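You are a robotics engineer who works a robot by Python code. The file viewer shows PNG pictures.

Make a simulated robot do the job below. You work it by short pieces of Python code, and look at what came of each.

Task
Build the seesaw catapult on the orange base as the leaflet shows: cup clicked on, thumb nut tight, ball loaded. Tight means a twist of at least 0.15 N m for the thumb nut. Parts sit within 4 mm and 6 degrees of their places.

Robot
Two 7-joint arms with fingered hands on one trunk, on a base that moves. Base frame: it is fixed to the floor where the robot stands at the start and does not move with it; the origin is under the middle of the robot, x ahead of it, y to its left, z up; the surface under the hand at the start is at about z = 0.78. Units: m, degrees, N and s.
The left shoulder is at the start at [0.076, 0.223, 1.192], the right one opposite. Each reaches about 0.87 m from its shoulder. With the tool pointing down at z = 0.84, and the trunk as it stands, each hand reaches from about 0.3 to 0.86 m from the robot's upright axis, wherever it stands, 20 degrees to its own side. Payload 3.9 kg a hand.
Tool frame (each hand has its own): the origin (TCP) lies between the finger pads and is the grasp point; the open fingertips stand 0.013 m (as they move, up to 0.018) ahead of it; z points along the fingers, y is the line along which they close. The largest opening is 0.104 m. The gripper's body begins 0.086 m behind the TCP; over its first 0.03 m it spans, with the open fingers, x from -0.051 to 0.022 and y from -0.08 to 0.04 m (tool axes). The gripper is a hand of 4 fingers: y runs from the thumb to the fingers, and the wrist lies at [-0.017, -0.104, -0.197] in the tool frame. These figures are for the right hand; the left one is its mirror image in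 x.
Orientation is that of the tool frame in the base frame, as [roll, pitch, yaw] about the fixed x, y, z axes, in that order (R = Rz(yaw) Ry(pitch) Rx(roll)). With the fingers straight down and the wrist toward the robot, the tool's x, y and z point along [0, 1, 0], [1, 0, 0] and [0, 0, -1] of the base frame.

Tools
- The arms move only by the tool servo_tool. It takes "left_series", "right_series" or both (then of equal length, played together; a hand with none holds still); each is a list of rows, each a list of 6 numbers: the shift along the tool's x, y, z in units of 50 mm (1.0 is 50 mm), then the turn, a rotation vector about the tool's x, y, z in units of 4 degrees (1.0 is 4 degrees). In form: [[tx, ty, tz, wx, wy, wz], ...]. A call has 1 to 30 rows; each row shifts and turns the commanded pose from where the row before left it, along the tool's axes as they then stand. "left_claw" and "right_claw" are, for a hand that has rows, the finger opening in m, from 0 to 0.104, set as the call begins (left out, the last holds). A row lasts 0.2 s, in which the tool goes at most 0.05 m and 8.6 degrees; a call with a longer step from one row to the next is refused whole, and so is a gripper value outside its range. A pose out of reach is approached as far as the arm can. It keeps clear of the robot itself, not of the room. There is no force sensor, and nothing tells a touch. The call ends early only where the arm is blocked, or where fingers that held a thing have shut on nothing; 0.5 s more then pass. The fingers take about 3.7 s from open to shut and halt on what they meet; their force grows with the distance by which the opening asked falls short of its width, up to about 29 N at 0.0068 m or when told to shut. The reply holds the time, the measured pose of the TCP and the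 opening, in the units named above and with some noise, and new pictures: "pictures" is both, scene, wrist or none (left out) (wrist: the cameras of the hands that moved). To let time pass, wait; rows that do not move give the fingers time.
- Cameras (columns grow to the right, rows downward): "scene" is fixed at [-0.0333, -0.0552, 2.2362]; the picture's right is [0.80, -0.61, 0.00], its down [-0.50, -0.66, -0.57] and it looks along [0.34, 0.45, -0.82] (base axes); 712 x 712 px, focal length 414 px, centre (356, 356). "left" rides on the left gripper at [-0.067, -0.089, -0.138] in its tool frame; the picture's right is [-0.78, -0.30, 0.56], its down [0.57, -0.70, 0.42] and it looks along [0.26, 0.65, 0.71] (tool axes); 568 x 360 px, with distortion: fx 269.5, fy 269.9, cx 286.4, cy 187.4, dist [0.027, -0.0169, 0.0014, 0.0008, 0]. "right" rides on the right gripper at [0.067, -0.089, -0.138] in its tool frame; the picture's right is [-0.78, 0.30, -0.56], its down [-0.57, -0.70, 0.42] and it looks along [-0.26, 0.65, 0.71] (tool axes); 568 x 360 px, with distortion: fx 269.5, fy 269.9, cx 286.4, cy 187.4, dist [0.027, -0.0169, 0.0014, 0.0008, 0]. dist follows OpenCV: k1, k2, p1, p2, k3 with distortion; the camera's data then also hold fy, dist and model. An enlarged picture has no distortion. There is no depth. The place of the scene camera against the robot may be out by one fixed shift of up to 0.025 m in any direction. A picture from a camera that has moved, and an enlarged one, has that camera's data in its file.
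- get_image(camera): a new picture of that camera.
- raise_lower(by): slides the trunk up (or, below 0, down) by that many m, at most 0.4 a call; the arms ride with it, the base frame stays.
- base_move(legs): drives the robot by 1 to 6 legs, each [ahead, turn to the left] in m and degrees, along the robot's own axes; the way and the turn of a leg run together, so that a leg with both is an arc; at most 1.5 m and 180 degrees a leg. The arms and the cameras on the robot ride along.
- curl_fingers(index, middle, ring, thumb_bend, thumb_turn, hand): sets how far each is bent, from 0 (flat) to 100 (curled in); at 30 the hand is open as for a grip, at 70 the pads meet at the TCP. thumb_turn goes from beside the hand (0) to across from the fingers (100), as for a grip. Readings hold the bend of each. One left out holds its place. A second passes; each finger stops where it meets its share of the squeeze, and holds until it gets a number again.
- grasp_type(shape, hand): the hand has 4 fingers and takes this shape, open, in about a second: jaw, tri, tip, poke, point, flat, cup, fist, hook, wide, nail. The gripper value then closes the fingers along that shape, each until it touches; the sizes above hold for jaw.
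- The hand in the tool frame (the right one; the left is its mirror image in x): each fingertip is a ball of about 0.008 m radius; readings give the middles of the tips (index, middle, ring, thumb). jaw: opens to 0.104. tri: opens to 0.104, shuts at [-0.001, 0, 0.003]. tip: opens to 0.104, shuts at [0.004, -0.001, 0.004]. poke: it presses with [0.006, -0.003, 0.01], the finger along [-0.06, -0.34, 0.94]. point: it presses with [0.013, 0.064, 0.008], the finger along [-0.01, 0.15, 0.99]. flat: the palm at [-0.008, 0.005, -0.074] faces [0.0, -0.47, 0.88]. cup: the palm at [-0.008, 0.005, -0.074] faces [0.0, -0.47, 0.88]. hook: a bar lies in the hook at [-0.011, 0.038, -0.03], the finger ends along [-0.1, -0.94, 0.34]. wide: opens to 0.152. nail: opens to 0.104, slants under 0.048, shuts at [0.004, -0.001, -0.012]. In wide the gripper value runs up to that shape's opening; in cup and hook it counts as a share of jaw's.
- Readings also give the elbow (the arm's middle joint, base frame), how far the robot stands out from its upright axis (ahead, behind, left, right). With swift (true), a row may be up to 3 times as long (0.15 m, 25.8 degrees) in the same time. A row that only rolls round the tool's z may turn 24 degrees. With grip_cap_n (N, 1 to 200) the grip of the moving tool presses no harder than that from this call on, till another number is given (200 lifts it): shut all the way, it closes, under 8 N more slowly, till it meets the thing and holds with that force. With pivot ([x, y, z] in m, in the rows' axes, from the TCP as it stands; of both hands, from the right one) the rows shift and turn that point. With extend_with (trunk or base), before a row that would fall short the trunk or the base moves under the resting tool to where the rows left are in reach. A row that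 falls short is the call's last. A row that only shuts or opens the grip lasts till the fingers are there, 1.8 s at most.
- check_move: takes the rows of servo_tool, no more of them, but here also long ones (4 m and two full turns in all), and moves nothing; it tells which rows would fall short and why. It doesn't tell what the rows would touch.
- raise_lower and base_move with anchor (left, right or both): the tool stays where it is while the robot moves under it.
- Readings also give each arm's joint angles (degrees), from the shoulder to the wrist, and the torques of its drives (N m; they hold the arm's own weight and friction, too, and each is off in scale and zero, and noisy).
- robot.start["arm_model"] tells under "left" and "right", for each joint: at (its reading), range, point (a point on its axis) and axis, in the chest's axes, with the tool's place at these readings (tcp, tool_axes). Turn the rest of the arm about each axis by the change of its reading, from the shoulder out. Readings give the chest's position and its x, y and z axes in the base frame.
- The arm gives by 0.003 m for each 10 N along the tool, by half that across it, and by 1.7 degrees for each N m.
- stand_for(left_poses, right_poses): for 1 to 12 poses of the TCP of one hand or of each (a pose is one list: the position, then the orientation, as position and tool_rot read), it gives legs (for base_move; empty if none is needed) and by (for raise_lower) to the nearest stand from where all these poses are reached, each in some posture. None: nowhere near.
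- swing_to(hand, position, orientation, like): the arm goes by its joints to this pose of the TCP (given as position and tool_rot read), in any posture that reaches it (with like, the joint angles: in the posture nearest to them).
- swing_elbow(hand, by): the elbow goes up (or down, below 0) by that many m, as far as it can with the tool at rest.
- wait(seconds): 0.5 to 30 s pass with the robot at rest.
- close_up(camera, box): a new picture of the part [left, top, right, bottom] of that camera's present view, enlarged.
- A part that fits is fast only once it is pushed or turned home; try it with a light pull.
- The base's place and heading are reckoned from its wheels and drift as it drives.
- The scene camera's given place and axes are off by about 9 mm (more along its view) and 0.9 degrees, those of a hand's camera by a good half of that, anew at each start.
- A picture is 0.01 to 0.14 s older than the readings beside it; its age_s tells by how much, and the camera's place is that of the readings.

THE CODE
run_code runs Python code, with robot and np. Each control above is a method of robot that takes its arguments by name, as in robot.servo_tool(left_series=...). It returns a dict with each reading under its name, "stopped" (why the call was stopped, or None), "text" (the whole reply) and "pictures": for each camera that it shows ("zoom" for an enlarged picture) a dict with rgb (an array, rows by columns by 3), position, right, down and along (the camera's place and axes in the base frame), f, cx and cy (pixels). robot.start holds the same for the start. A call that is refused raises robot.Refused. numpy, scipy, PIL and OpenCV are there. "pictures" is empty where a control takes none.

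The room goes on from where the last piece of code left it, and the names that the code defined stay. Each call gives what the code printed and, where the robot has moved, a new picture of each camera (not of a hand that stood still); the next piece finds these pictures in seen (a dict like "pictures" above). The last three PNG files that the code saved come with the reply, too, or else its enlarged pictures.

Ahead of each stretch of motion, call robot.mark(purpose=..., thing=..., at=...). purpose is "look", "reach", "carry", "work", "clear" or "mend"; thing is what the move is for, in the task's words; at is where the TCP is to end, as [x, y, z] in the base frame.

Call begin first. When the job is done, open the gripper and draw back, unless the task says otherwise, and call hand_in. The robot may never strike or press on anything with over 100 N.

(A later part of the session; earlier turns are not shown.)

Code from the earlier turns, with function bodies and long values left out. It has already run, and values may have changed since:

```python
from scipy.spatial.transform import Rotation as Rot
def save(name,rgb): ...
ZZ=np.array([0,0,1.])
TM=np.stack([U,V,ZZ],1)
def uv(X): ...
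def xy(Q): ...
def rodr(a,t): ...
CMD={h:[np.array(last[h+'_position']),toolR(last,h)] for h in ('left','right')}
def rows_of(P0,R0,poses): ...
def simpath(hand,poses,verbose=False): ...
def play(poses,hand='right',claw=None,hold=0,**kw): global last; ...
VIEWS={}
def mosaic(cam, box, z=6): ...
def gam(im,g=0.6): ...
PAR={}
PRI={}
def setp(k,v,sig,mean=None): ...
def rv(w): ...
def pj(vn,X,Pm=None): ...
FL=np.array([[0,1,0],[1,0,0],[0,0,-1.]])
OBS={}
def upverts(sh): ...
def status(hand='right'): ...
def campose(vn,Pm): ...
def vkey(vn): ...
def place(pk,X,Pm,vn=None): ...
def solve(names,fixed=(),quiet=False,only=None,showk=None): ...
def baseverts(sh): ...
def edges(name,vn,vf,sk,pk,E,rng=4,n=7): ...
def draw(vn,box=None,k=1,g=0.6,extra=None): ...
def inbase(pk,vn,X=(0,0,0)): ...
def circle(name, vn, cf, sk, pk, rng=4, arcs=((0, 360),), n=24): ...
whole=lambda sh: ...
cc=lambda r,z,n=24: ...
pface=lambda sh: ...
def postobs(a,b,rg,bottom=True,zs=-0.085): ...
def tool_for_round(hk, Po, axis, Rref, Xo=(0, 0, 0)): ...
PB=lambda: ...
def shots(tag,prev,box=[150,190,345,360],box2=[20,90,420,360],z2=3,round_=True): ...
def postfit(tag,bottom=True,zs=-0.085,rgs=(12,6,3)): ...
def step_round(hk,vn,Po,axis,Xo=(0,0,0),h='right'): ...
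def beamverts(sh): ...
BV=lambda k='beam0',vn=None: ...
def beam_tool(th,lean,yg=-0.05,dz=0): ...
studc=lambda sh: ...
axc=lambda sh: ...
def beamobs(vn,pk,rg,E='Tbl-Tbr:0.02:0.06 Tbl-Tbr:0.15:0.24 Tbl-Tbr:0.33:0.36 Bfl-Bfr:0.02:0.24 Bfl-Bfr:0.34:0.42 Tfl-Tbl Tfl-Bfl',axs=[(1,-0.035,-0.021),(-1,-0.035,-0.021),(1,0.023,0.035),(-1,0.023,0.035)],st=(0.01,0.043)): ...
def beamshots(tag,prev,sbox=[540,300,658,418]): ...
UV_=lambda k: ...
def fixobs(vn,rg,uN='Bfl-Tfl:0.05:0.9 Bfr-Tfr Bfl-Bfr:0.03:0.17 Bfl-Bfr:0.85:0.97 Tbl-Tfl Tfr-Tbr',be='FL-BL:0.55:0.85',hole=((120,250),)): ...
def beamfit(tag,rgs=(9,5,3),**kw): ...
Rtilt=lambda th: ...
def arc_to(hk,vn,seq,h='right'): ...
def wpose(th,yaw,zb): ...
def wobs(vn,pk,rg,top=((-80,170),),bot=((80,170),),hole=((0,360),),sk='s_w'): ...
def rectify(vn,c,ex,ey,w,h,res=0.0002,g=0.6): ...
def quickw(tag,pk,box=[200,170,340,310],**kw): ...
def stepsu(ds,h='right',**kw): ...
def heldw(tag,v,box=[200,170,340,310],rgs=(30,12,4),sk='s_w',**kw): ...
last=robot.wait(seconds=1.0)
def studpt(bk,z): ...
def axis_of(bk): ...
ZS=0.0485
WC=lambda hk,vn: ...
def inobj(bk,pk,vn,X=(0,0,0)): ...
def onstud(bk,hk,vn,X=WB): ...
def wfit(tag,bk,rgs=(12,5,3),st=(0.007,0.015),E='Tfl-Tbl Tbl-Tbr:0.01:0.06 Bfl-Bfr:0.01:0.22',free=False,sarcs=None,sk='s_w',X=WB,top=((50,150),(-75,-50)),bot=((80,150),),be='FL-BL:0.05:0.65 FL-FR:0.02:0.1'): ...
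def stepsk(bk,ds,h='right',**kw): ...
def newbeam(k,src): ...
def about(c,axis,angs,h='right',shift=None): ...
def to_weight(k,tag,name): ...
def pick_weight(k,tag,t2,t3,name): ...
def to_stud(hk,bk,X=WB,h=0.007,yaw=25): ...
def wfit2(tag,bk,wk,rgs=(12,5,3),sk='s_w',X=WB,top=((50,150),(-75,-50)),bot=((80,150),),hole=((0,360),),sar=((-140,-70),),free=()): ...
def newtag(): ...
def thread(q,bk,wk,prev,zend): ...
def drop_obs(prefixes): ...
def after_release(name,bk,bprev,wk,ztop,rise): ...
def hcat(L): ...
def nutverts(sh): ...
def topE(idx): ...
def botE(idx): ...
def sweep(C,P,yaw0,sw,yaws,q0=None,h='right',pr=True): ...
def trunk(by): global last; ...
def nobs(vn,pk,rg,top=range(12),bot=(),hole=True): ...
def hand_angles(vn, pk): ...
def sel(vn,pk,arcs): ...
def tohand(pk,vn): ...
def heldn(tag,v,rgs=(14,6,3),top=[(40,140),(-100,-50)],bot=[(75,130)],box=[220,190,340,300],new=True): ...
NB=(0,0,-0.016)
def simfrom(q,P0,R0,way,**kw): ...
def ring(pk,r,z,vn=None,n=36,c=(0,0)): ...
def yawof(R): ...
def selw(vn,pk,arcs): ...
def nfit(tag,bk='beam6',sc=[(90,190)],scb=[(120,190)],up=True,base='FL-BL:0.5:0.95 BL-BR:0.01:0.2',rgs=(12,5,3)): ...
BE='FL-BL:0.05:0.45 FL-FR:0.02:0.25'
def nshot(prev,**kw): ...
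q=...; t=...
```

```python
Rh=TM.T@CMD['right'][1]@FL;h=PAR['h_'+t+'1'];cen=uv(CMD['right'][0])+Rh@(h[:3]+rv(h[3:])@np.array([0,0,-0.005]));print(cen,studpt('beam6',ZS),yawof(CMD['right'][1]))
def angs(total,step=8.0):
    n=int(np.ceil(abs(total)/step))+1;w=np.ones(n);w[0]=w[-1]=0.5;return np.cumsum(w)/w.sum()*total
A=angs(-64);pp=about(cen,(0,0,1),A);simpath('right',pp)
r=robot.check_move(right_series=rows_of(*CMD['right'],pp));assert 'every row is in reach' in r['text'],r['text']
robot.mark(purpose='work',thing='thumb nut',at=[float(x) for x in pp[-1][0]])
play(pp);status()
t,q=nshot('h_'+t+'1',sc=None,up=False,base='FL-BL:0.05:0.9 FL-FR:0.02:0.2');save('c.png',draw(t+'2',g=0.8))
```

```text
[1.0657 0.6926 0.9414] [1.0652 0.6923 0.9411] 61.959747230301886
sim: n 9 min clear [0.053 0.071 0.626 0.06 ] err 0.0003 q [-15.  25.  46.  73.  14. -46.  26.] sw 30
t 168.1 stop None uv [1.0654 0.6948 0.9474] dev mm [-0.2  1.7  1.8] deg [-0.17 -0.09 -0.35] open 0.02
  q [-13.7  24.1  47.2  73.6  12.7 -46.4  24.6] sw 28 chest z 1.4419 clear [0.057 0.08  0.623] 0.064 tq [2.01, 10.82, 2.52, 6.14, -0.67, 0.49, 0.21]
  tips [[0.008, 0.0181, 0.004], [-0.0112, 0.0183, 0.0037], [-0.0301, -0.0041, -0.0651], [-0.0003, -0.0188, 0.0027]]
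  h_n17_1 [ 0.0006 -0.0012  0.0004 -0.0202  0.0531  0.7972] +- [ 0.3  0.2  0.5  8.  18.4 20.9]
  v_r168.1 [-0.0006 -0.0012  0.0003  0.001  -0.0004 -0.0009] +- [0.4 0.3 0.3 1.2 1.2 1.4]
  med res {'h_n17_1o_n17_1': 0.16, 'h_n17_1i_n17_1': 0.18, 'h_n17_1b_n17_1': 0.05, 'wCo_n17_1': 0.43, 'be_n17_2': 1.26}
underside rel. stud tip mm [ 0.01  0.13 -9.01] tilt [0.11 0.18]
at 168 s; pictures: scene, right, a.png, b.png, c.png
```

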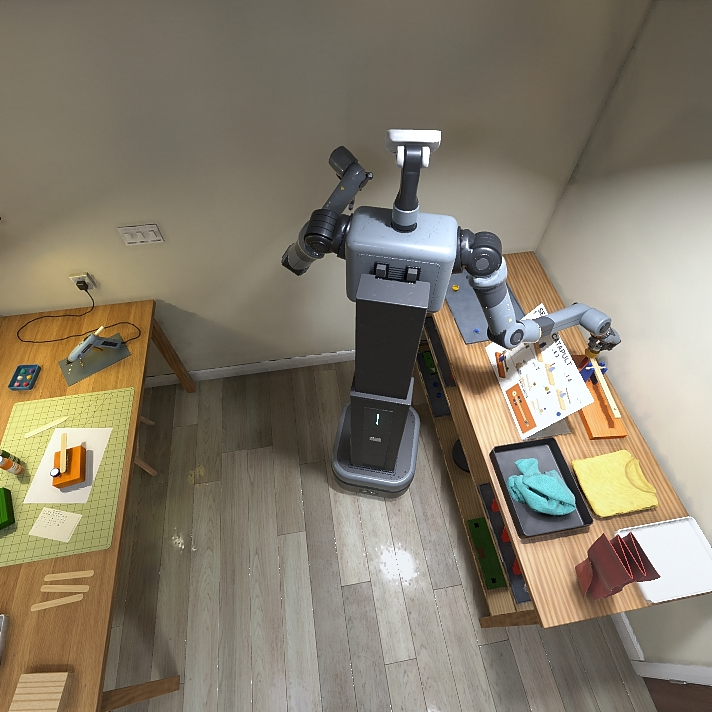

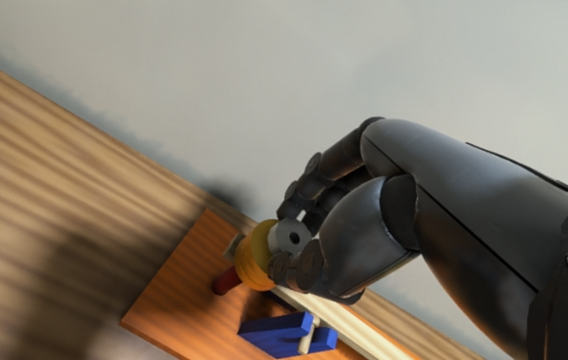

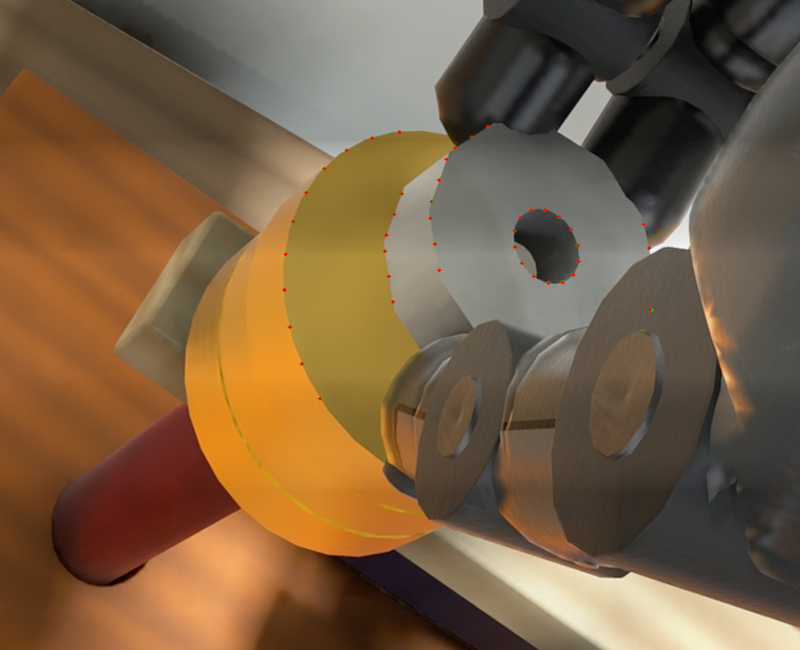

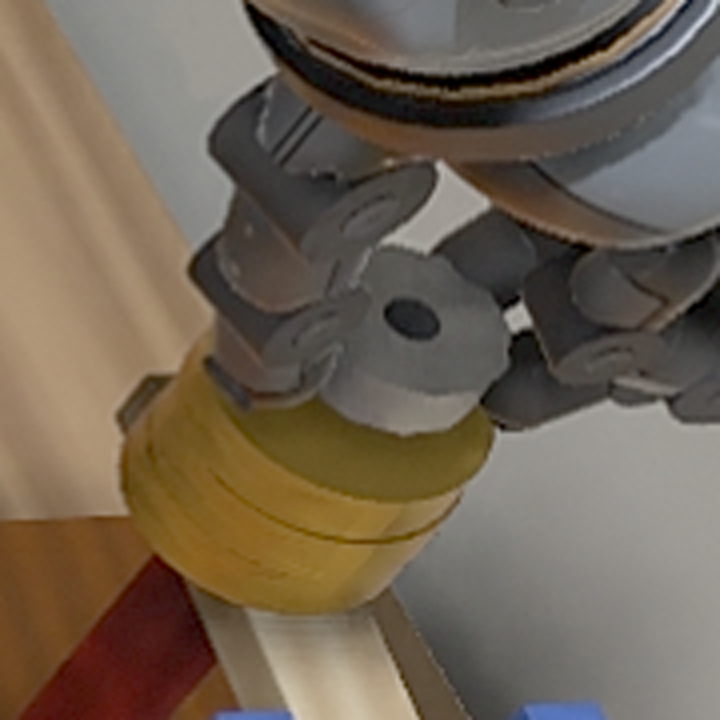

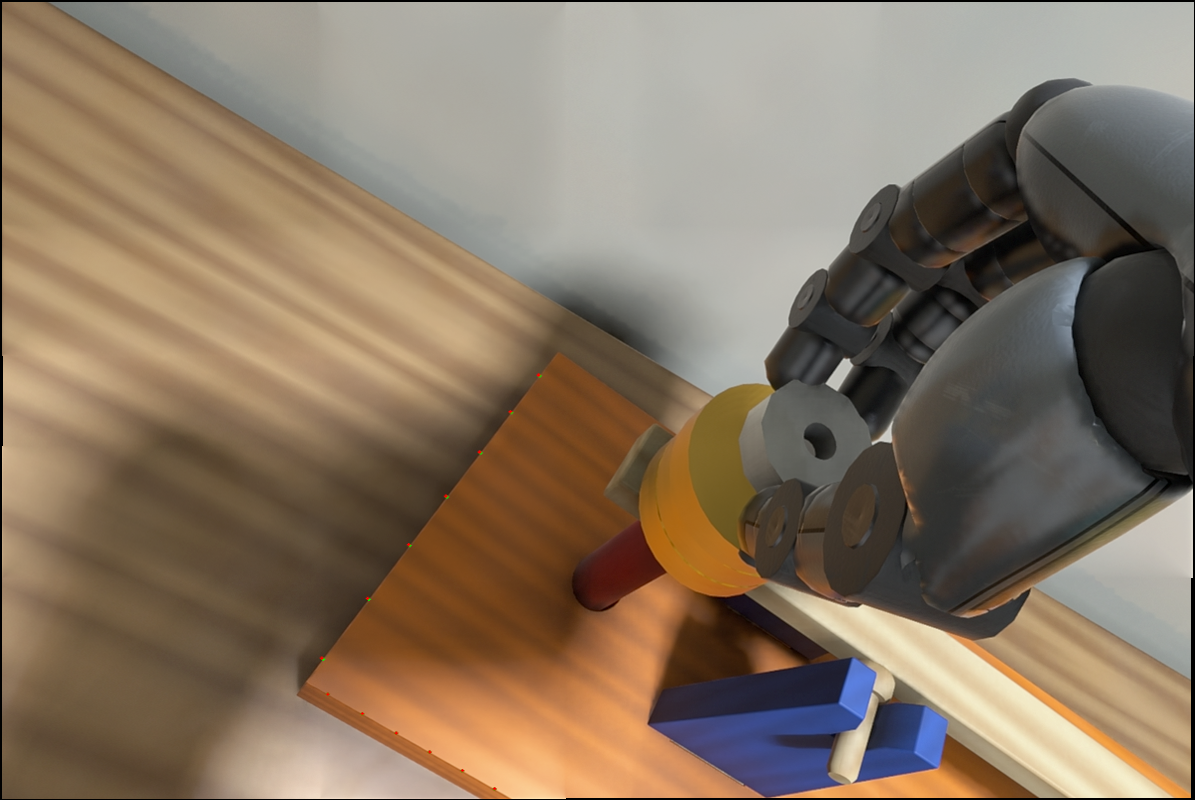

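```python
def depth(a,d0=None):
    hk='h_'+a;o,_=campose(a,PAR);O=place(hk,np.vstack([np.zeros(3),np.eye(3)]),PAR,a);d=(O[1:]-O[0])@(O[0]-o);am=np.degrees(np.arctan2(d[1],d[0]))
    setp('s_d',[d0 or PAR['s_d'][0]],0.01)
    for rg in (9,4,2):
        circle('dep',a,lambda sh:((0,0,-sh[0]),0.003),'s_d',hk,rg,arcs=((am-30,am+30),),n=48);solve(['dep'],only=['s_d'],quiet=True)
    p=pj(a,O[:1])[0].astype(int);print(a,'stud tip below nut top mm %.2f'%(1000*PAR['s_d'][0]));return draw(a,[p[0]-50,p[1]-50,p[0]+50,p[1]+50],3.5,g=0.6)
L=[depth('n15_1',0.008),depth('n16_1',0.008),depth('n17_1',0.008)]
pp=about(cen,(0,0,1),angs(-76));simpath('right',pp,True)
r=robot.check_move(right_series=rows_of(*CMD['right'],pp));print(r['text'][:300]);save('c.png',hcat(L))
```

```text
n15_1 stud tip below nut top mm 6.88
n16_1 stud tip below nut top mm 6.90
n17_1 stud tip below nut top mm 6.60
[1.066 0.693 0.946] [-12.  23.  48.  73.   8. -47.  29.] 25 [0.052 0.082 0.619 0.059]
[1.066 0.693 0.946] [ -9.  22.  50.  72.  -0. -50.  37.] 20 [0.047 0.084 0.606 0.055]
[1.066 0.693 0.946] [ -6.  21.  51.  70.  -8. -52.  46.] 16 [0.044 0.085 0.593 0.051]
[1.066 0.693 0.946] [ -3.  20.  53.  68. -14. -55.  54.] 13 [0.044 0.086 0.581 0.049]
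[1.066 0.693 0.946] [ -0.  20.  54.  66. -20. -58.  61.] 9 [0.044 0.087 0.569 0.048]
[1.066 0.693 0.946] [  2.  21.  54.  63. -25. -62.  69.] 7 [0.044 0.088 0.558 0.048]
[1.066 0.693 0.946] [  5.  22.  55.  59. -29. -65.  76.] 4 [0.045 0.089 0.547 0.05 ]
[1.066 0.693 0.946] [  8.  24.  56.  55. -32. -68.  83.] 2 [0.049 0.09  0.538 0.053]
[1.066 0.693 0.946] [ 10.  26.  56.  50. -34. -72.  90.] -1 [0.055 0.084 0.53  0.058]
[1.066 0.693 0.946] [ 13.  29.  56.  44. -35. -75.  97.] -4 [0.061 0.069 0.522 0.065]
[1.066 0.693 0.946] [ 15.  31.  57.  40. -36. -76. 101.] -6 [0.065 0.061 0.519 0.07 ]
sim: n 11 min clear [0.044 0.061 0.519 0.048] err 0.0001 q [ 15.  31.  57.  40. -36. -76. 101.] sw -6
every row is in reach
right fingertips at the last pose, as now bent (base frame): [[1.27, 0.085, 0.942], [1.252, 0.09, 0.942], [1.238, 0.119, 1.008], [1.273, 0.123, 0.942]]
at 168 s; pictures: scene, c.png
```

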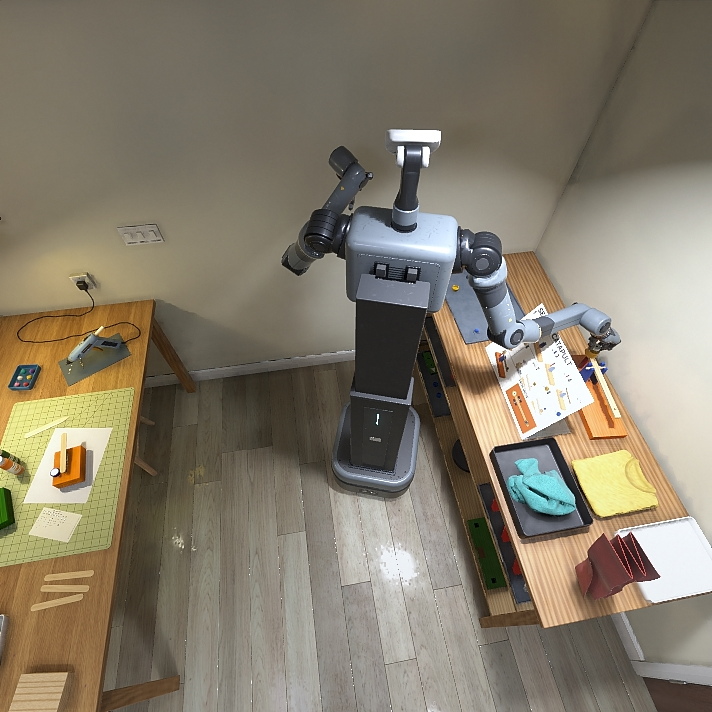

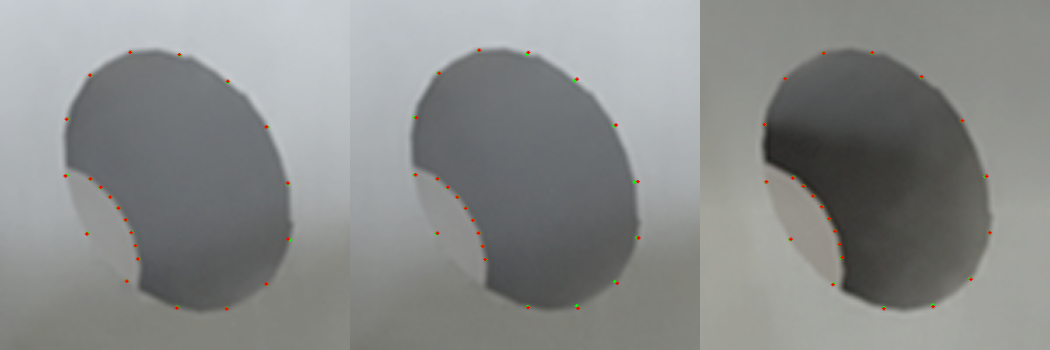

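```python
play(pp);status()
def nquick(v,rgs=(12,6,3)):
    a=newtag()+'1';heldn(a,v,rgs=rgs,box=[200,180,340,310]);im=depth(a);save('b.png',im);return a
a=nquick(PAR['h_n17_1'])
p=robot.close_up(camera='scene',box=[540,320,660,440])['pictures']['zoom']['rgb'];save('c.png',gam(p,0.7))
```

```text
t 170.7 stop None uv [1.0661 0.6936 0.9483] dev mm [-0.   0.7  2.7] deg [ 0.08  0.38 -0.48] open 0.0206
  q [ 14.5  30.5  56.3  41.7 -35.3 -76.4 100.2] sw -5 chest z 1.4417 clear [0.066 0.063 0.52 ] 0.070 tq [6.46, 12.88, -0.43, 6.77, -0.82, -0.22, 0.21]
  tips [[0.008, 0.0181, 0.004], [-0.0112, 0.0183, 0.0037], [-0.0301, -0.0041, -0.0651], [-0.0003, -0.0188, 0.0027]]
  h_n18_1 [ 0.0005 -0.0009  0.0006 -0.0222  0.0451  0.7825] +- [ 0.4  0.3  0.7  8.3 23.2 21.2]
  med res {'h_n18_1o_n18_1': 0.08, 'h_n18_1i_n18_1': 0.26, 'h_n18_1b_n18_1': 0.12}
obj [[1.0653 0.6929 0.9489]]
n18_1 stud tip below nut top mm 6.37
at 171 s; pictures: scene, right, a.png, b.png, c.png
```

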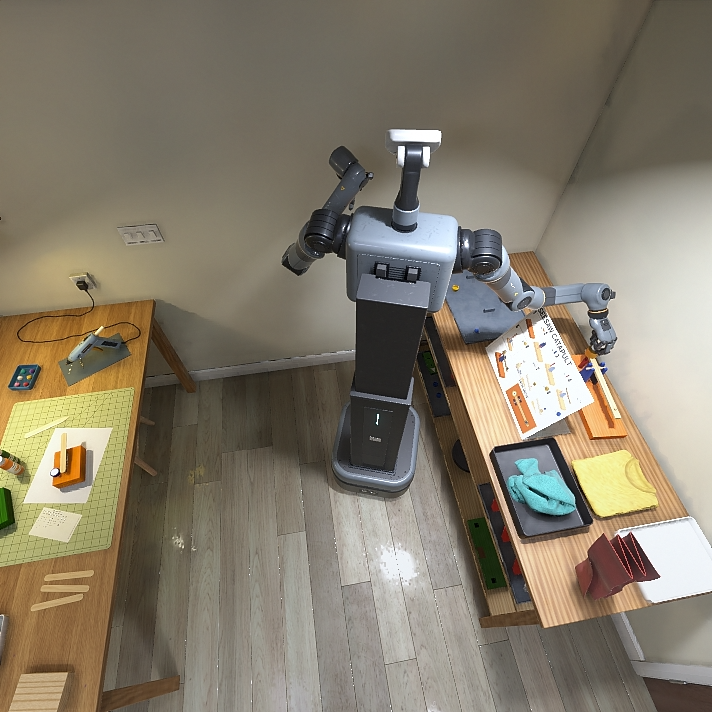

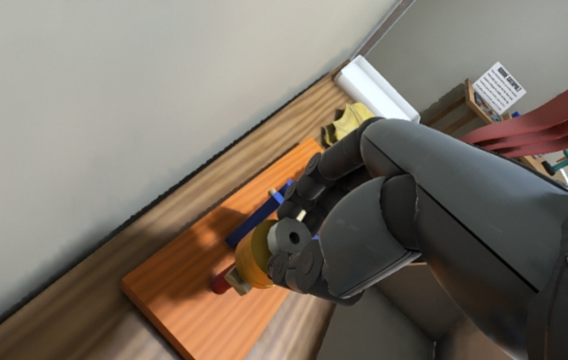

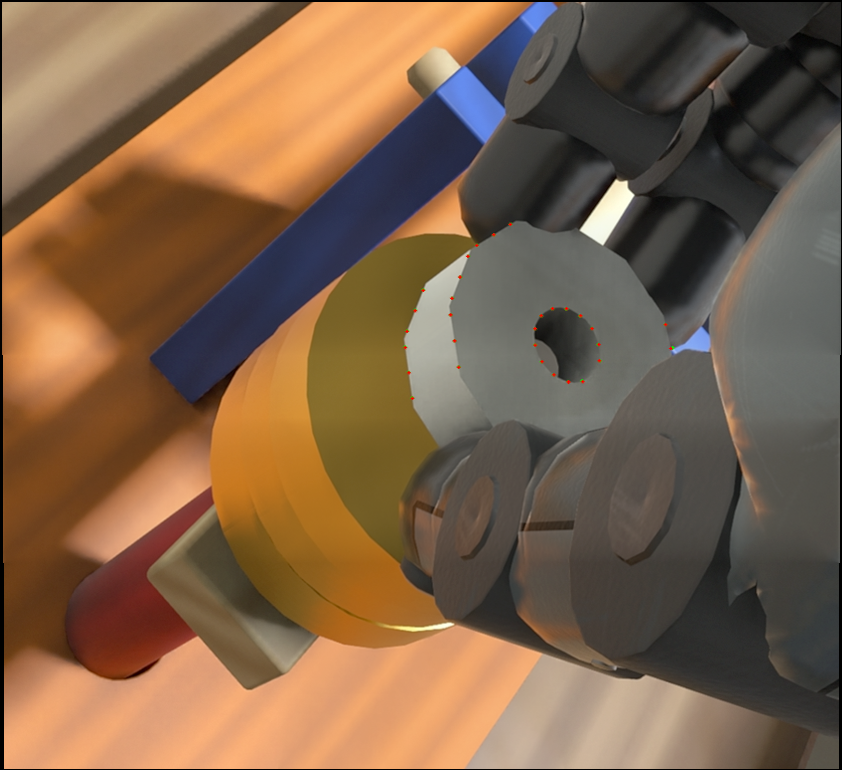

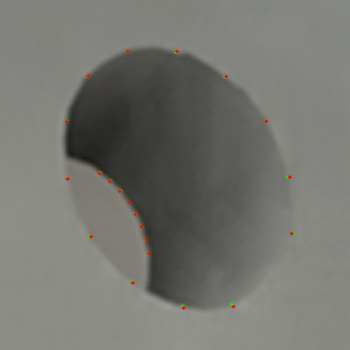

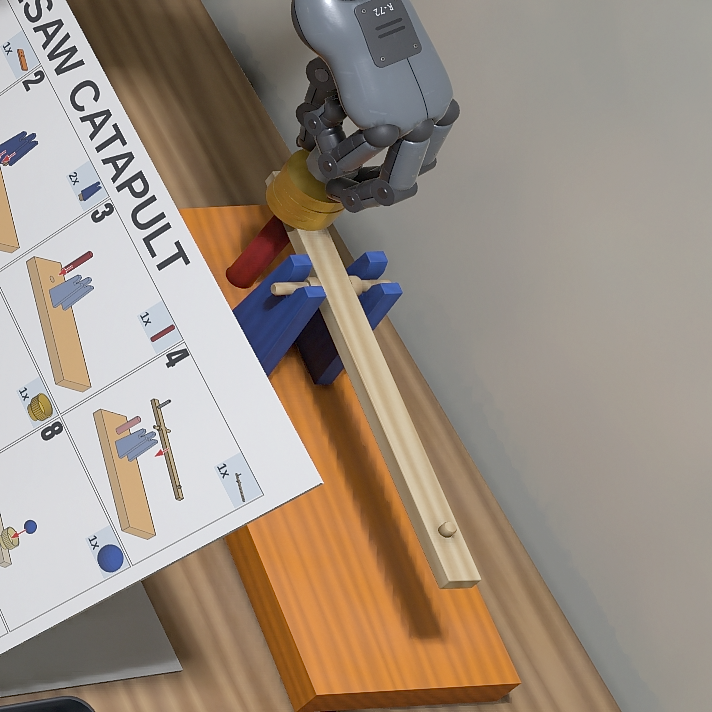

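```python
def back(total=150,rise=0.001,claw=0.040):
    P0=uv(CMD['right'][0]);R0=CMD['right'][1];A=angs(total,8.4)
    pp=[(xy(P0),R0)]*2+about(cen,(0,0,1),A,shift=[(0,0,rise*min(1,(i+1)/3)) for i in range(len(A))]);simpath('right',pp)
    r=robot.check_move(right_series=rows_of(*CMD['right'],pp));assert 'every row is in reach' in r['text'],r['text']
    robot.mark(purpose='work',thing='thumb nut',at=[float(x) for x in pp[-1][0]])
    play(pp,claw=claw);status()
def stroke(total=-150,sink=0.001,cap=10,close=True,step=8.4):
    if close: play([],claw=0.0,hold=1,grip_cap_n=cap)
    A=angs(total,step);pp=about(cen,(0,0,1),A,shift=[(0,0,-sink*(0.4+0.6*x/total)) for x in A]);simpath('right',pp)
    r=robot.check_move(right_series=rows_of(*CMD['right'],pp));assert 'every row is in reach' in r['text'],r['text']
    play(pp);status()
back(150,0.002)
t=newtag();shots(t,None,box=[170,180,350,360]);heldn(t+'1',PAR[a]+[0,0,-0.0005,0,0,0],rgs=(18,8,3),new=False);depth(t+'1');q=nfit(t,base=BE)
```

```text
sim: n 21 min clear [0.046 0.061 0.519 0.05 ] err 0.0084 q [  1.  61.  36.  15.  89. -68. -93.] sw -127
Traceback (most recent call last):
  File "code109", line 12, in <module>
    back(150,0.002)
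    ~~~~^^^^^^^^^^^
  File "code109", line 4, in back
    r=robot.check_move(right_series=rows_of(*CMD['right'],pp));assert 'every row is in reach' in r['text'],r['text']
                                                                      ^^^^^^^^^^^^^^^^^^^^^^^^^^^^^^^^^^^^
AssertionError: right hand would fall short: row 21 (row 21: the arm is stretched; short by 0.002 m and 4.0 degrees; the last pose is in reach with the trunk moved by -0.15 m; with extend_with the robot looks for a place from which the rows are in reach)
right fingertips at the last pose, as now bent (base frame): [[1.274, 0.124, 0.944], [1.287, 0.11, 0.944], [1.284, 0.078, 1.011], [1.253, 0.093, 0.944]]
at 171 s; pictures: scene
```

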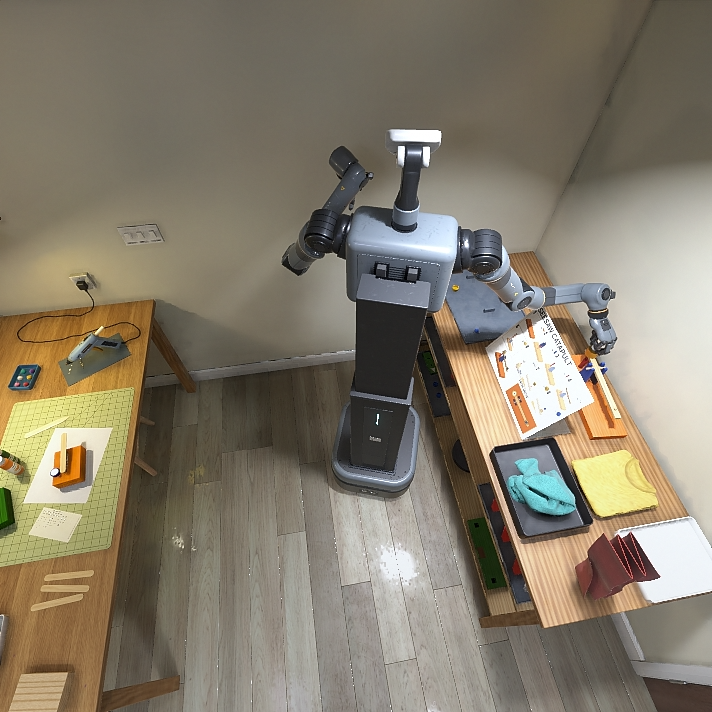

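```python
back(140,0.002)
def hturn(v,deg):
    R=rv(v[3:6])@rodr(ZZ,np.radians(deg));return np.r_[v[:3],Rot.from_matrix(R).as_rotvec()]
t=newtag();shots(t,None,box=[170,180,350,360]);heldn(t+'1',hturn(PAR[a],10)+[0,0,-0.0005,0,0,0],rgs=(18,8,3),new=False);depth(t+'1');q=nfit(t,base=BE)
```

```text
sim: n 20 min clear [0.046 0.061 0.519 0.05 ] err 0.0002 q [-11.  51.  43.  39.  84. -62. -73.] sw 49
t 176.5 stop None uv [1.0647 0.693  0.9471] dev mm [-0.4  0.3 -0.5] deg [-0.15 -0.04  0.17] open 0.0397
  q [-11.8  50.5  43.8  40.1  83.3 -62.1 -72.6] sw 48 chest z 1.4415 clear [0.077 0.071 0.663] 0.137 tq [1.77, 17.73, 3.05, 6.02, -0.02, 0.26, 0.19]
  tips [[0.009, 0.0275, 0.0037], [-0.011, 0.028, 0.0034], [-0.0303, -0.0069, -0.0541], [-0.0001, -0.0289, 0.0031]]
Traceback (most recent call last):
  File "code110", line 4, in <module>
    t=newtag();shots(t,None,box=[170,180,350,360]);heldn(t+'1',hturn(PAR[a],10)+[0,0,-0.0005,0,0,0],rgs=(18,8,3),new=False);depth(t+'1');q=nfit(t,base=BE)
                                                                     ~~~^^^
KeyError: 'n18_1'
at 177 s; pictures: scene, right, 1400_zoom.png, 1401_zoom.png, 1402_zoom.png
```

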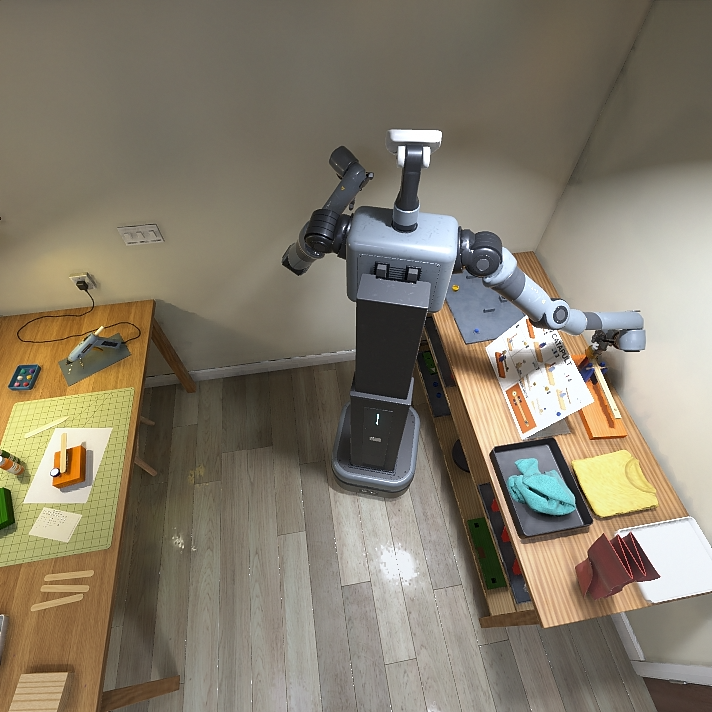

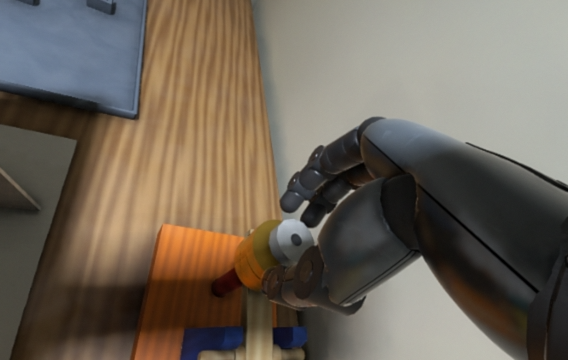

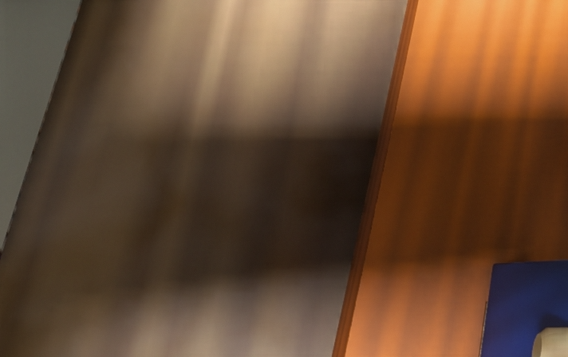

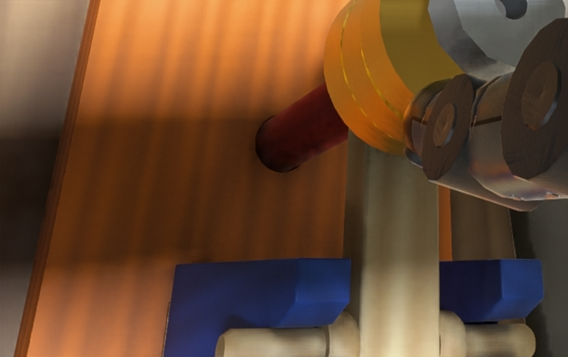

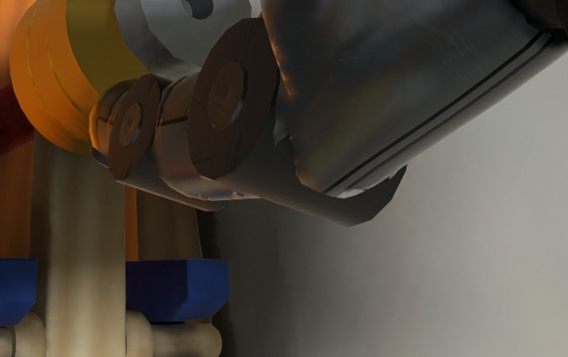

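```python
heldn(t+'1',hturn(PAR['h_'+a],10)+[0,0,-0.0005,0,0,0],rgs=(22,12,6,3),new=False);save('c.png',depth(t+'1'));q=nfit(t,base=BE)
```

```text
h_n19_1 [-0.0003 -0.0022  0.0012 -0.0096  0.0498  0.9609] +- [ 0.4  0.3  0.6  9.4 16.8 19.6]
  med res {'h_n19_1o_n19_1': 0.07, 'h_n19_1i_n19_1': 0.18, 'h_n19_1b_n19_1': 0.16}
obj [[1.0665 0.6916 0.9482]]
n19_1 stud tip below nut top mm 6.38
  h_n19_1 [-0.0003 -0.0022  0.0012 -0.0096  0.0428  0.9629] +- [ 0.3  0.2  0.5  7.2 16.3 18.2]
  v_r176.5 [-0.0011 -0.0004  0.0002 -0.0009  0.      0.0016] +- [0.3 0.3 0.2 0.9 1.1 1.3]
  med res {'h_n19_1b_n19_1': 0.14, 'wCo_n19_1': 0.99, 'be_n19_2': 1.1, 'uN_n19_1': 2.15, 'h_n19_1o_n19_3': 0.32, 'h_n19_1i_n19_3': 0.26, 'h_n19_1b_n19_3': 0.36, 'wCo_n19_3': 0.68}
underside rel. stud tip mm [ 0.23 -0.89 -8.7 ] tilt [ 0.   -0.33]
at 177 s; pictures: c.png, a.png, b.png
```

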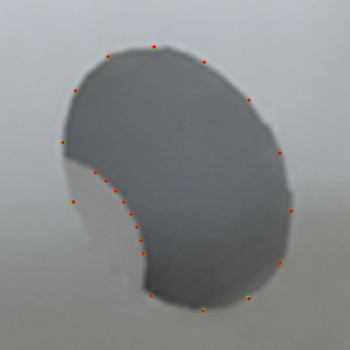

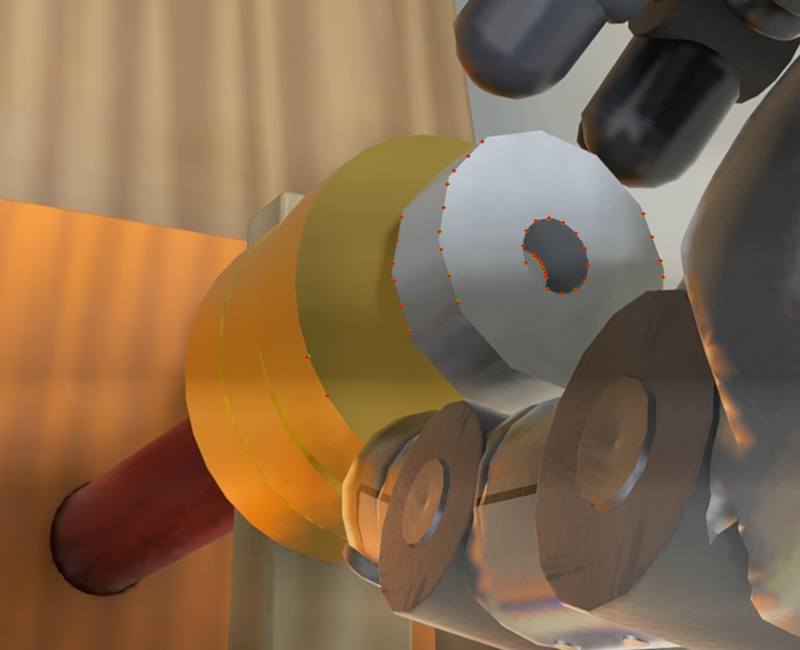

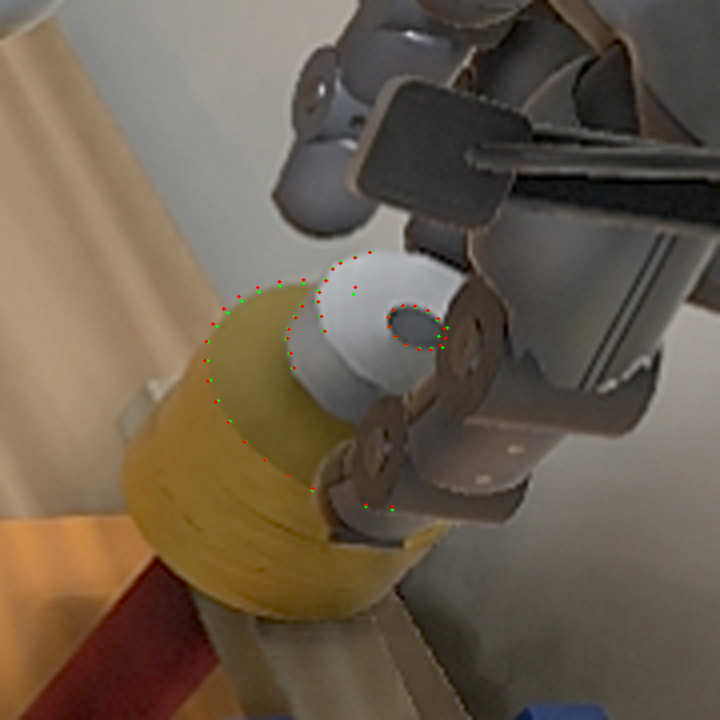

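```python
def regrip(h,cap=10,want=(0.0006,-0.001,-0.0003),k=0.7):
    global cen
    d=(TM.T@CMD['right'][1]@FL)@(h[:3]-np.array(want))*np.array([k,k,1]);assert np.linalg.norm(d)<0.004,d
    cen=cen+d;stepsu([1000*d],claw=0.0,hold=1,grip_cap_n=cap);print('shift',np.round(1000*d,1),'open',last['right_opening'])
    if last['right_opening']>0.026: play([],hold=2);print('open',last['right_opening'])
def autonut(v,tag=None,box=[200,180,340,310]):
    # finds the nut near the grip whatever way its flats stand
    a=tag or newtag()+'1';hk='h_'+a
    if not tag: VIEWS[a]=mosaic('right',box);vkey(a)
    setp(hk,v,[.003,.003,.001,.002,.002,1e-4])
    for rg in (22,10,4):
        circle(hk+'i_'+a,a,whole,'s_n',hk,min(rg,14),n=14);circle(hk+'o_'+a,a,lambda sh:((0,0,0),0.0147),'s_n',hk,max(rg,6),arcs=((-10,90),(-140,-100)),n=36);solve([hk+'i_'+a,hk+'o_'+a],only=[hk],quiet=True)
    v=PAR[hk].copy();best=[];y0=np.degrees(v[5])
    for y in np.arange(30,60,3):
        PAR[hk]=hturn(v,y-y0);N=nobs(a,hk,6,top=sel(a,hk,[(40,140),(-100,-50)]),bot=sel(a,hk,[(75,130)]),hole=False)
        d=np.concatenate([((pj(a,OBS[n]['fun'](PAR))-OBS[n]['px'])*OBS[n]['n']).sum(1) for n in N]);best.append((np.minimum(abs(d),3).mean(),y))
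    heldn(a,hturn(v,min(best)[1]-y0),rgs=(6,4,3),new=False);print('flat angle %.1f'%np.degrees(PAR[hk][5]));im=depth(a)
    save('a.png',hcat([draw(a,[150,120,800,700],g=0.8),im]));return a
regrip(PAR['h_n19_1'])
a0=autonut(PAR['h_n18_1'])
stroke(-140,close=False)
a=autonut(PAR['h_'+a0])
```

```text
shift [ 0.4 -1.   1.5] open 0.024
  h_n20_1 [ 0.0004 -0.0023 -0.0012 -0.0049  0.05    0.9614] +- [ 0.5  0.3  0.7 10.  17.6 20.5]
  med res {'h_n20_1o_n20_1': 0.07, 'h_n20_1i_n20_1': 0.19, 'h_n20_1b_n20_1': 0.17}
obj [[1.0658 0.693  0.9478]]
flat angle 55.1
n20_1 stud tip below nut top mm 6.38
sim: n 18 min clear [0.043 0.061 0.521 0.05 ] err 0.0001 q [ 13.  31.  53.  42. -32. -77. 101.] sw -2
t 181.3 stop None uv [1.0663 0.6911 0.9478] dev mm [-0.3 -0.8 -0.2] deg [ 0.14  0.33 -0.14] open 0.022
  q [ 13.9  31.1  54.8  41.6 -33.5 -76.8 100.8] sw -3 chest z 1.4415 clear [0.067 0.061 0.521] 0.071 tq [6.62, 13.07, -0.98, 7.34, -0.98, -0.24, 0.05]
  tips [[0.0079, 0.0174, 0.0046], [-0.011, 0.0178, 0.0048], [-0.0308, -0.0057, -0.0636], [0.0, -0.0215, 0.003]]
  h_n21_1 [-0.0004 -0.003  -0.0009 -0.023   0.0316  0.5063] +- [ 0.5  0.3  0.7 10.4 17.6 21.2]
  med res {'h_n21_1o_n21_1': 0.16, 'h_n21_1i_n21_1': 0.32, 'h_n21_1b_n21_1': 0.12}
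obj [[1.0633 0.6908 0.9468]]
flat angle 29.0
n21_1 stud tip below nut top mm 5.87
at 181 s; pictures: scene, right, a.png
```

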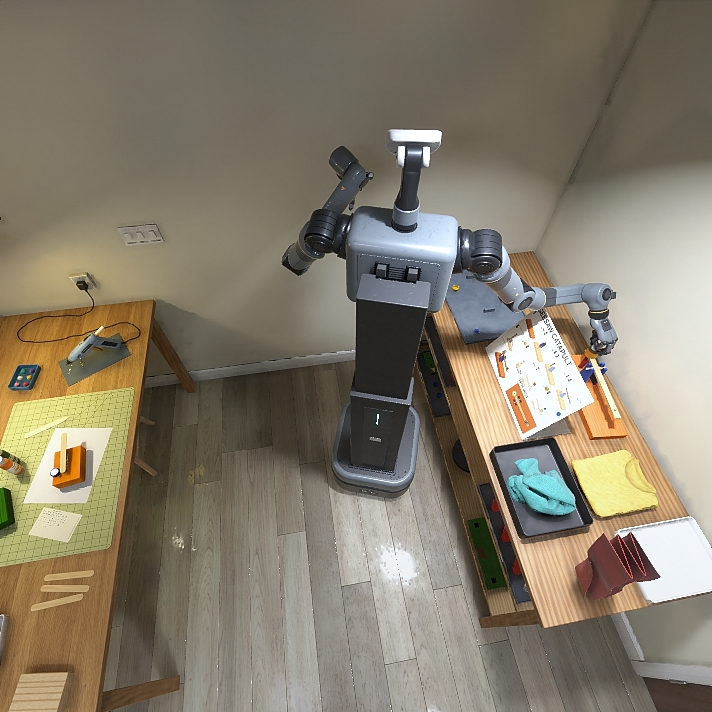

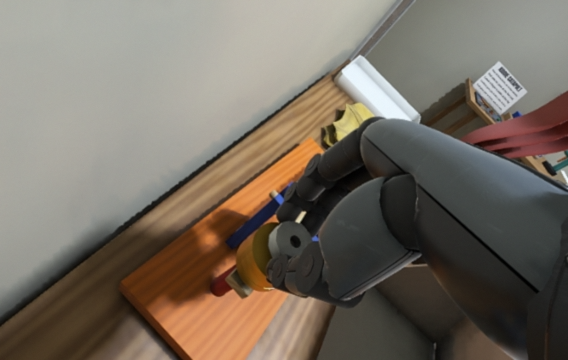

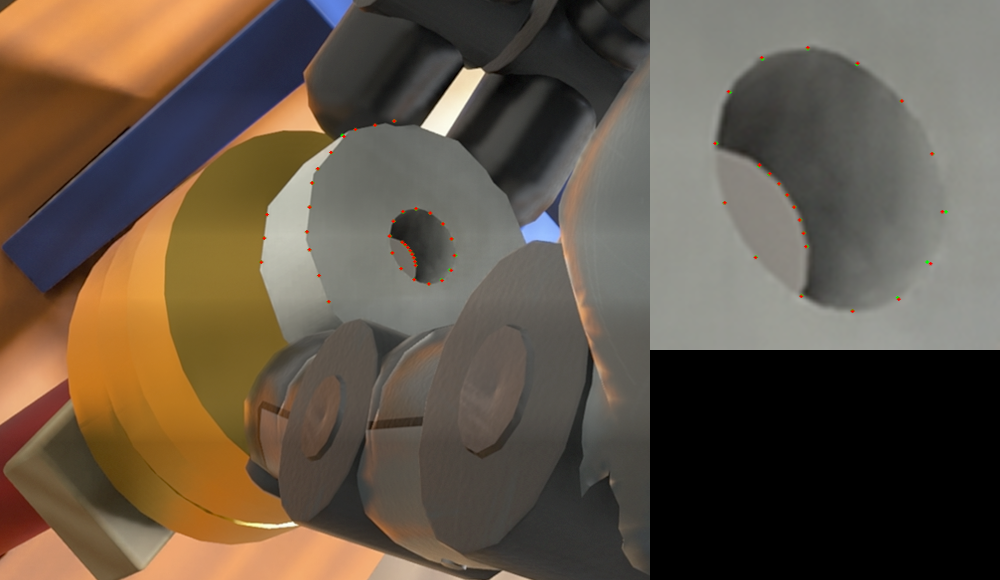

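```python
print({k:np.round(v,4) for k,v in beamverts(PAR['s_beam']).items()})
def scenecheck(bprev='beam6',show=True):
    b=newtag()+'3';VIEWS[b]=mosaic('scene',[545,326,663,444]);bk='bm_'+b;ba='ba_'+b
    setp(bk,PAR[bprev],[.003,.003,.0002,.002,.002,.05]);setp(ba,PAR['base'],[.01,.01,1e-5,1e-5,1e-5,.1])
    for rg in (6,3,2):
        edges('sc1',b,beamverts,'s_beam',bk,'Tbl-Tbr:0.42:0.7 Tbl-Tbr:0.7:0.97 Bfl-Bfr:0.45:0.7 Bfl-Bfr:0.7:0.97 Bfr-Bbr',rg);edges('sc2',b,baseverts,'s_base',ba,'BL-BR:0.85:0.98 BL-BR:0.48:0.6 FR-BR FL-FR:0.75:0.97 FL-BL:0.28:0.5',rg)
        solve(['sc1','sc2'],only=[bk,ba],quiet=True)
    print('beam in base',inbase(bk,None),'base moved',np.round(1000*(PAR[ba]-PAR['base'])[:2],1),np.round(np.degrees(PAR[ba][5]-PAR['base'][5]),2))
    if show: save('c.png',draw(b,[130,100,560,712],1.7,g=0.7))
    return bk
bk=scenecheck()
```

```text
{'S': array([0.    , 0.0618, 0.0488]), 'S0': array([0.    , 0.0618, 0.0057]), 'P': array([ 0.    , -0.1776,  0.0124]), 'Af': array([-0.0381,  0.    ,  0.    ]), 'Ab': array([0.0381, 0.    , 0.    ]), 'Tfl': array([-0.0097,  0.0875,  0.0057]), 'Bfl': array([-0.0097,  0.0875, -0.0057]), 'Tfr': array([-0.0097, -0.2092,  0.0057]), 'Bfr': array([-0.0097, -0.2092, -0.0057]), 'Tbl': array([0.0097, 0.0875, 0.0057]), 'Bbl': array([ 0.0097,  0.0875, -0.0057]), 'Tbr': array([ 0.0097, -0.2092,  0.0057]), 'Bbr': array([ 0.0097, -0.2092, -0.0057])}
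beam in base (array([-5.88,  3.38, 84.48]), array([-0.23,  0.19,  1.59])) base moved [ 3.2 -0.3] -0.88
at 181 s; pictures: c.png
```

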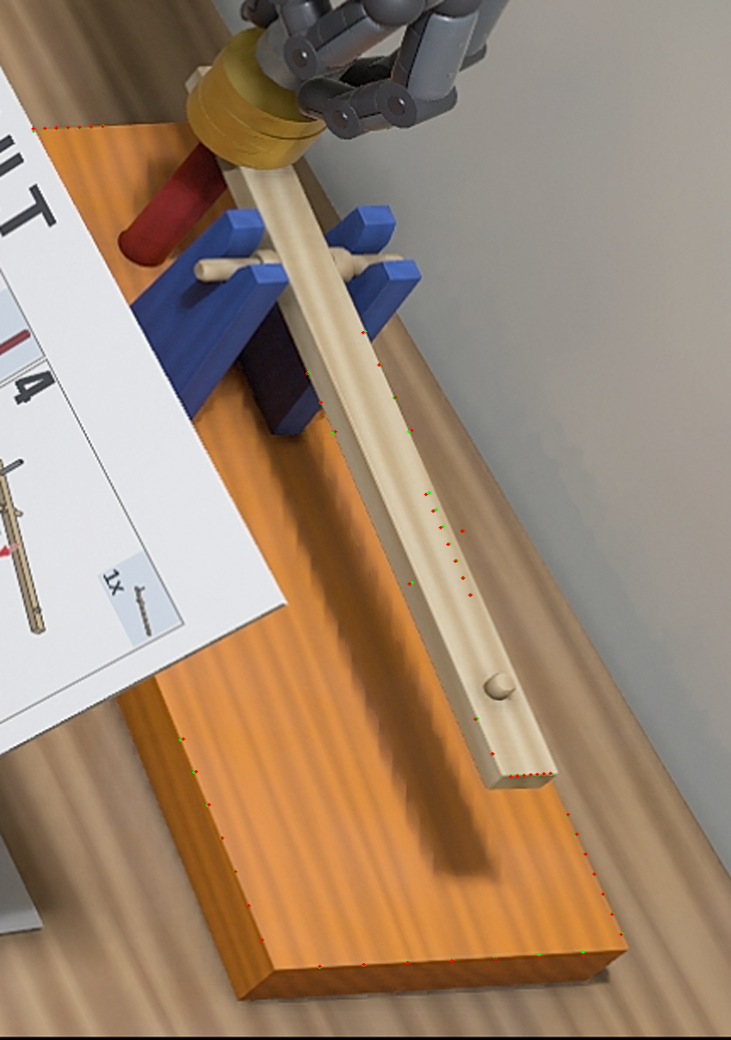

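```python
def scenecheck(bprev='beam6',show=True,b=None):
    if b is None: b=newtag()+'3';VIEWS[b]=mosaic('scene',[545,326,663,444])
    bk='bm_'+b;ba='ba_'+b;best=[]
    setp(ba,PAR['base'],[.01,.01,1e-5,1e-5,1e-5,.1])
    for rg in (4,2):
        edges('sc2',b,baseverts,'s_base',ba,'BL-BR:0.87:0.98 FR-BR FL-FR:0.75:0.97 FL-BL:0.28:0.5',rg);solve(['sc2'],only=[ba],quiet=True)
    for dy in (-0.04,-0.02,0,0.02,0.04):
        setp(bk,PAR[bprev]+[0,0,0,0,0,dy],[.003,.003,.0002,.002,.002,.05])
        for rg in (3,2,2):
            edges('sc1',b,beamverts,'s_beam',bk,'Tbl-Tbr:0.42:0.7 Tbl-Tbr:0.7:0.97 Bfl-Bfr:0.45:0.7 Bfl-Bfr:0.7:0.97 Tfr-Tbr Tbl-Tbr:0.2:0.27',rg);solve(['sc1'],only=[bk],quiet=True)
        o=OBS['sc1'];d=((pj(b,o['fun'](PAR))-o['px'])*o['n']).sum(1);best.append(((abs(d)<0.5).sum(),list(PAR[bk])))
    PAR[bk]=np.array(max(best)[1]);edges('sc1',b,beamverts,'s_beam',bk,'Tbl-Tbr:0.42:0.7 Tbl-Tbr:0.7:0.97 Bfl-Bfr:0.45:0.7 Bfl-Bfr:0.7:0.97 Tfr-Tbr Tbl-Tbr:0.2:0.27',2)
    print('inliers',max(best)[0],'beam in base',inbase(bk,None),'stud',studpt(bk,ZS),'base moved',np.round(1000*(PAR[ba]-PAR['base'])[:2],1),np.round(np.degrees(PAR[ba][5]-PAR['base'][5]),2))
    if show: save('c.png',draw(b,[130,100,560,712],1.7,g=0.7))
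    return bk
bk=scenecheck()
```

```text
inliers 35 beam in base (array([-3.08,  0.84, 84.49]), array([-0.22,  0.18, -1.42])) stud [1.065  0.6923 0.9411] base moved [-0.3  0.4] 0.11
at 181 s; pictures: c.png
```

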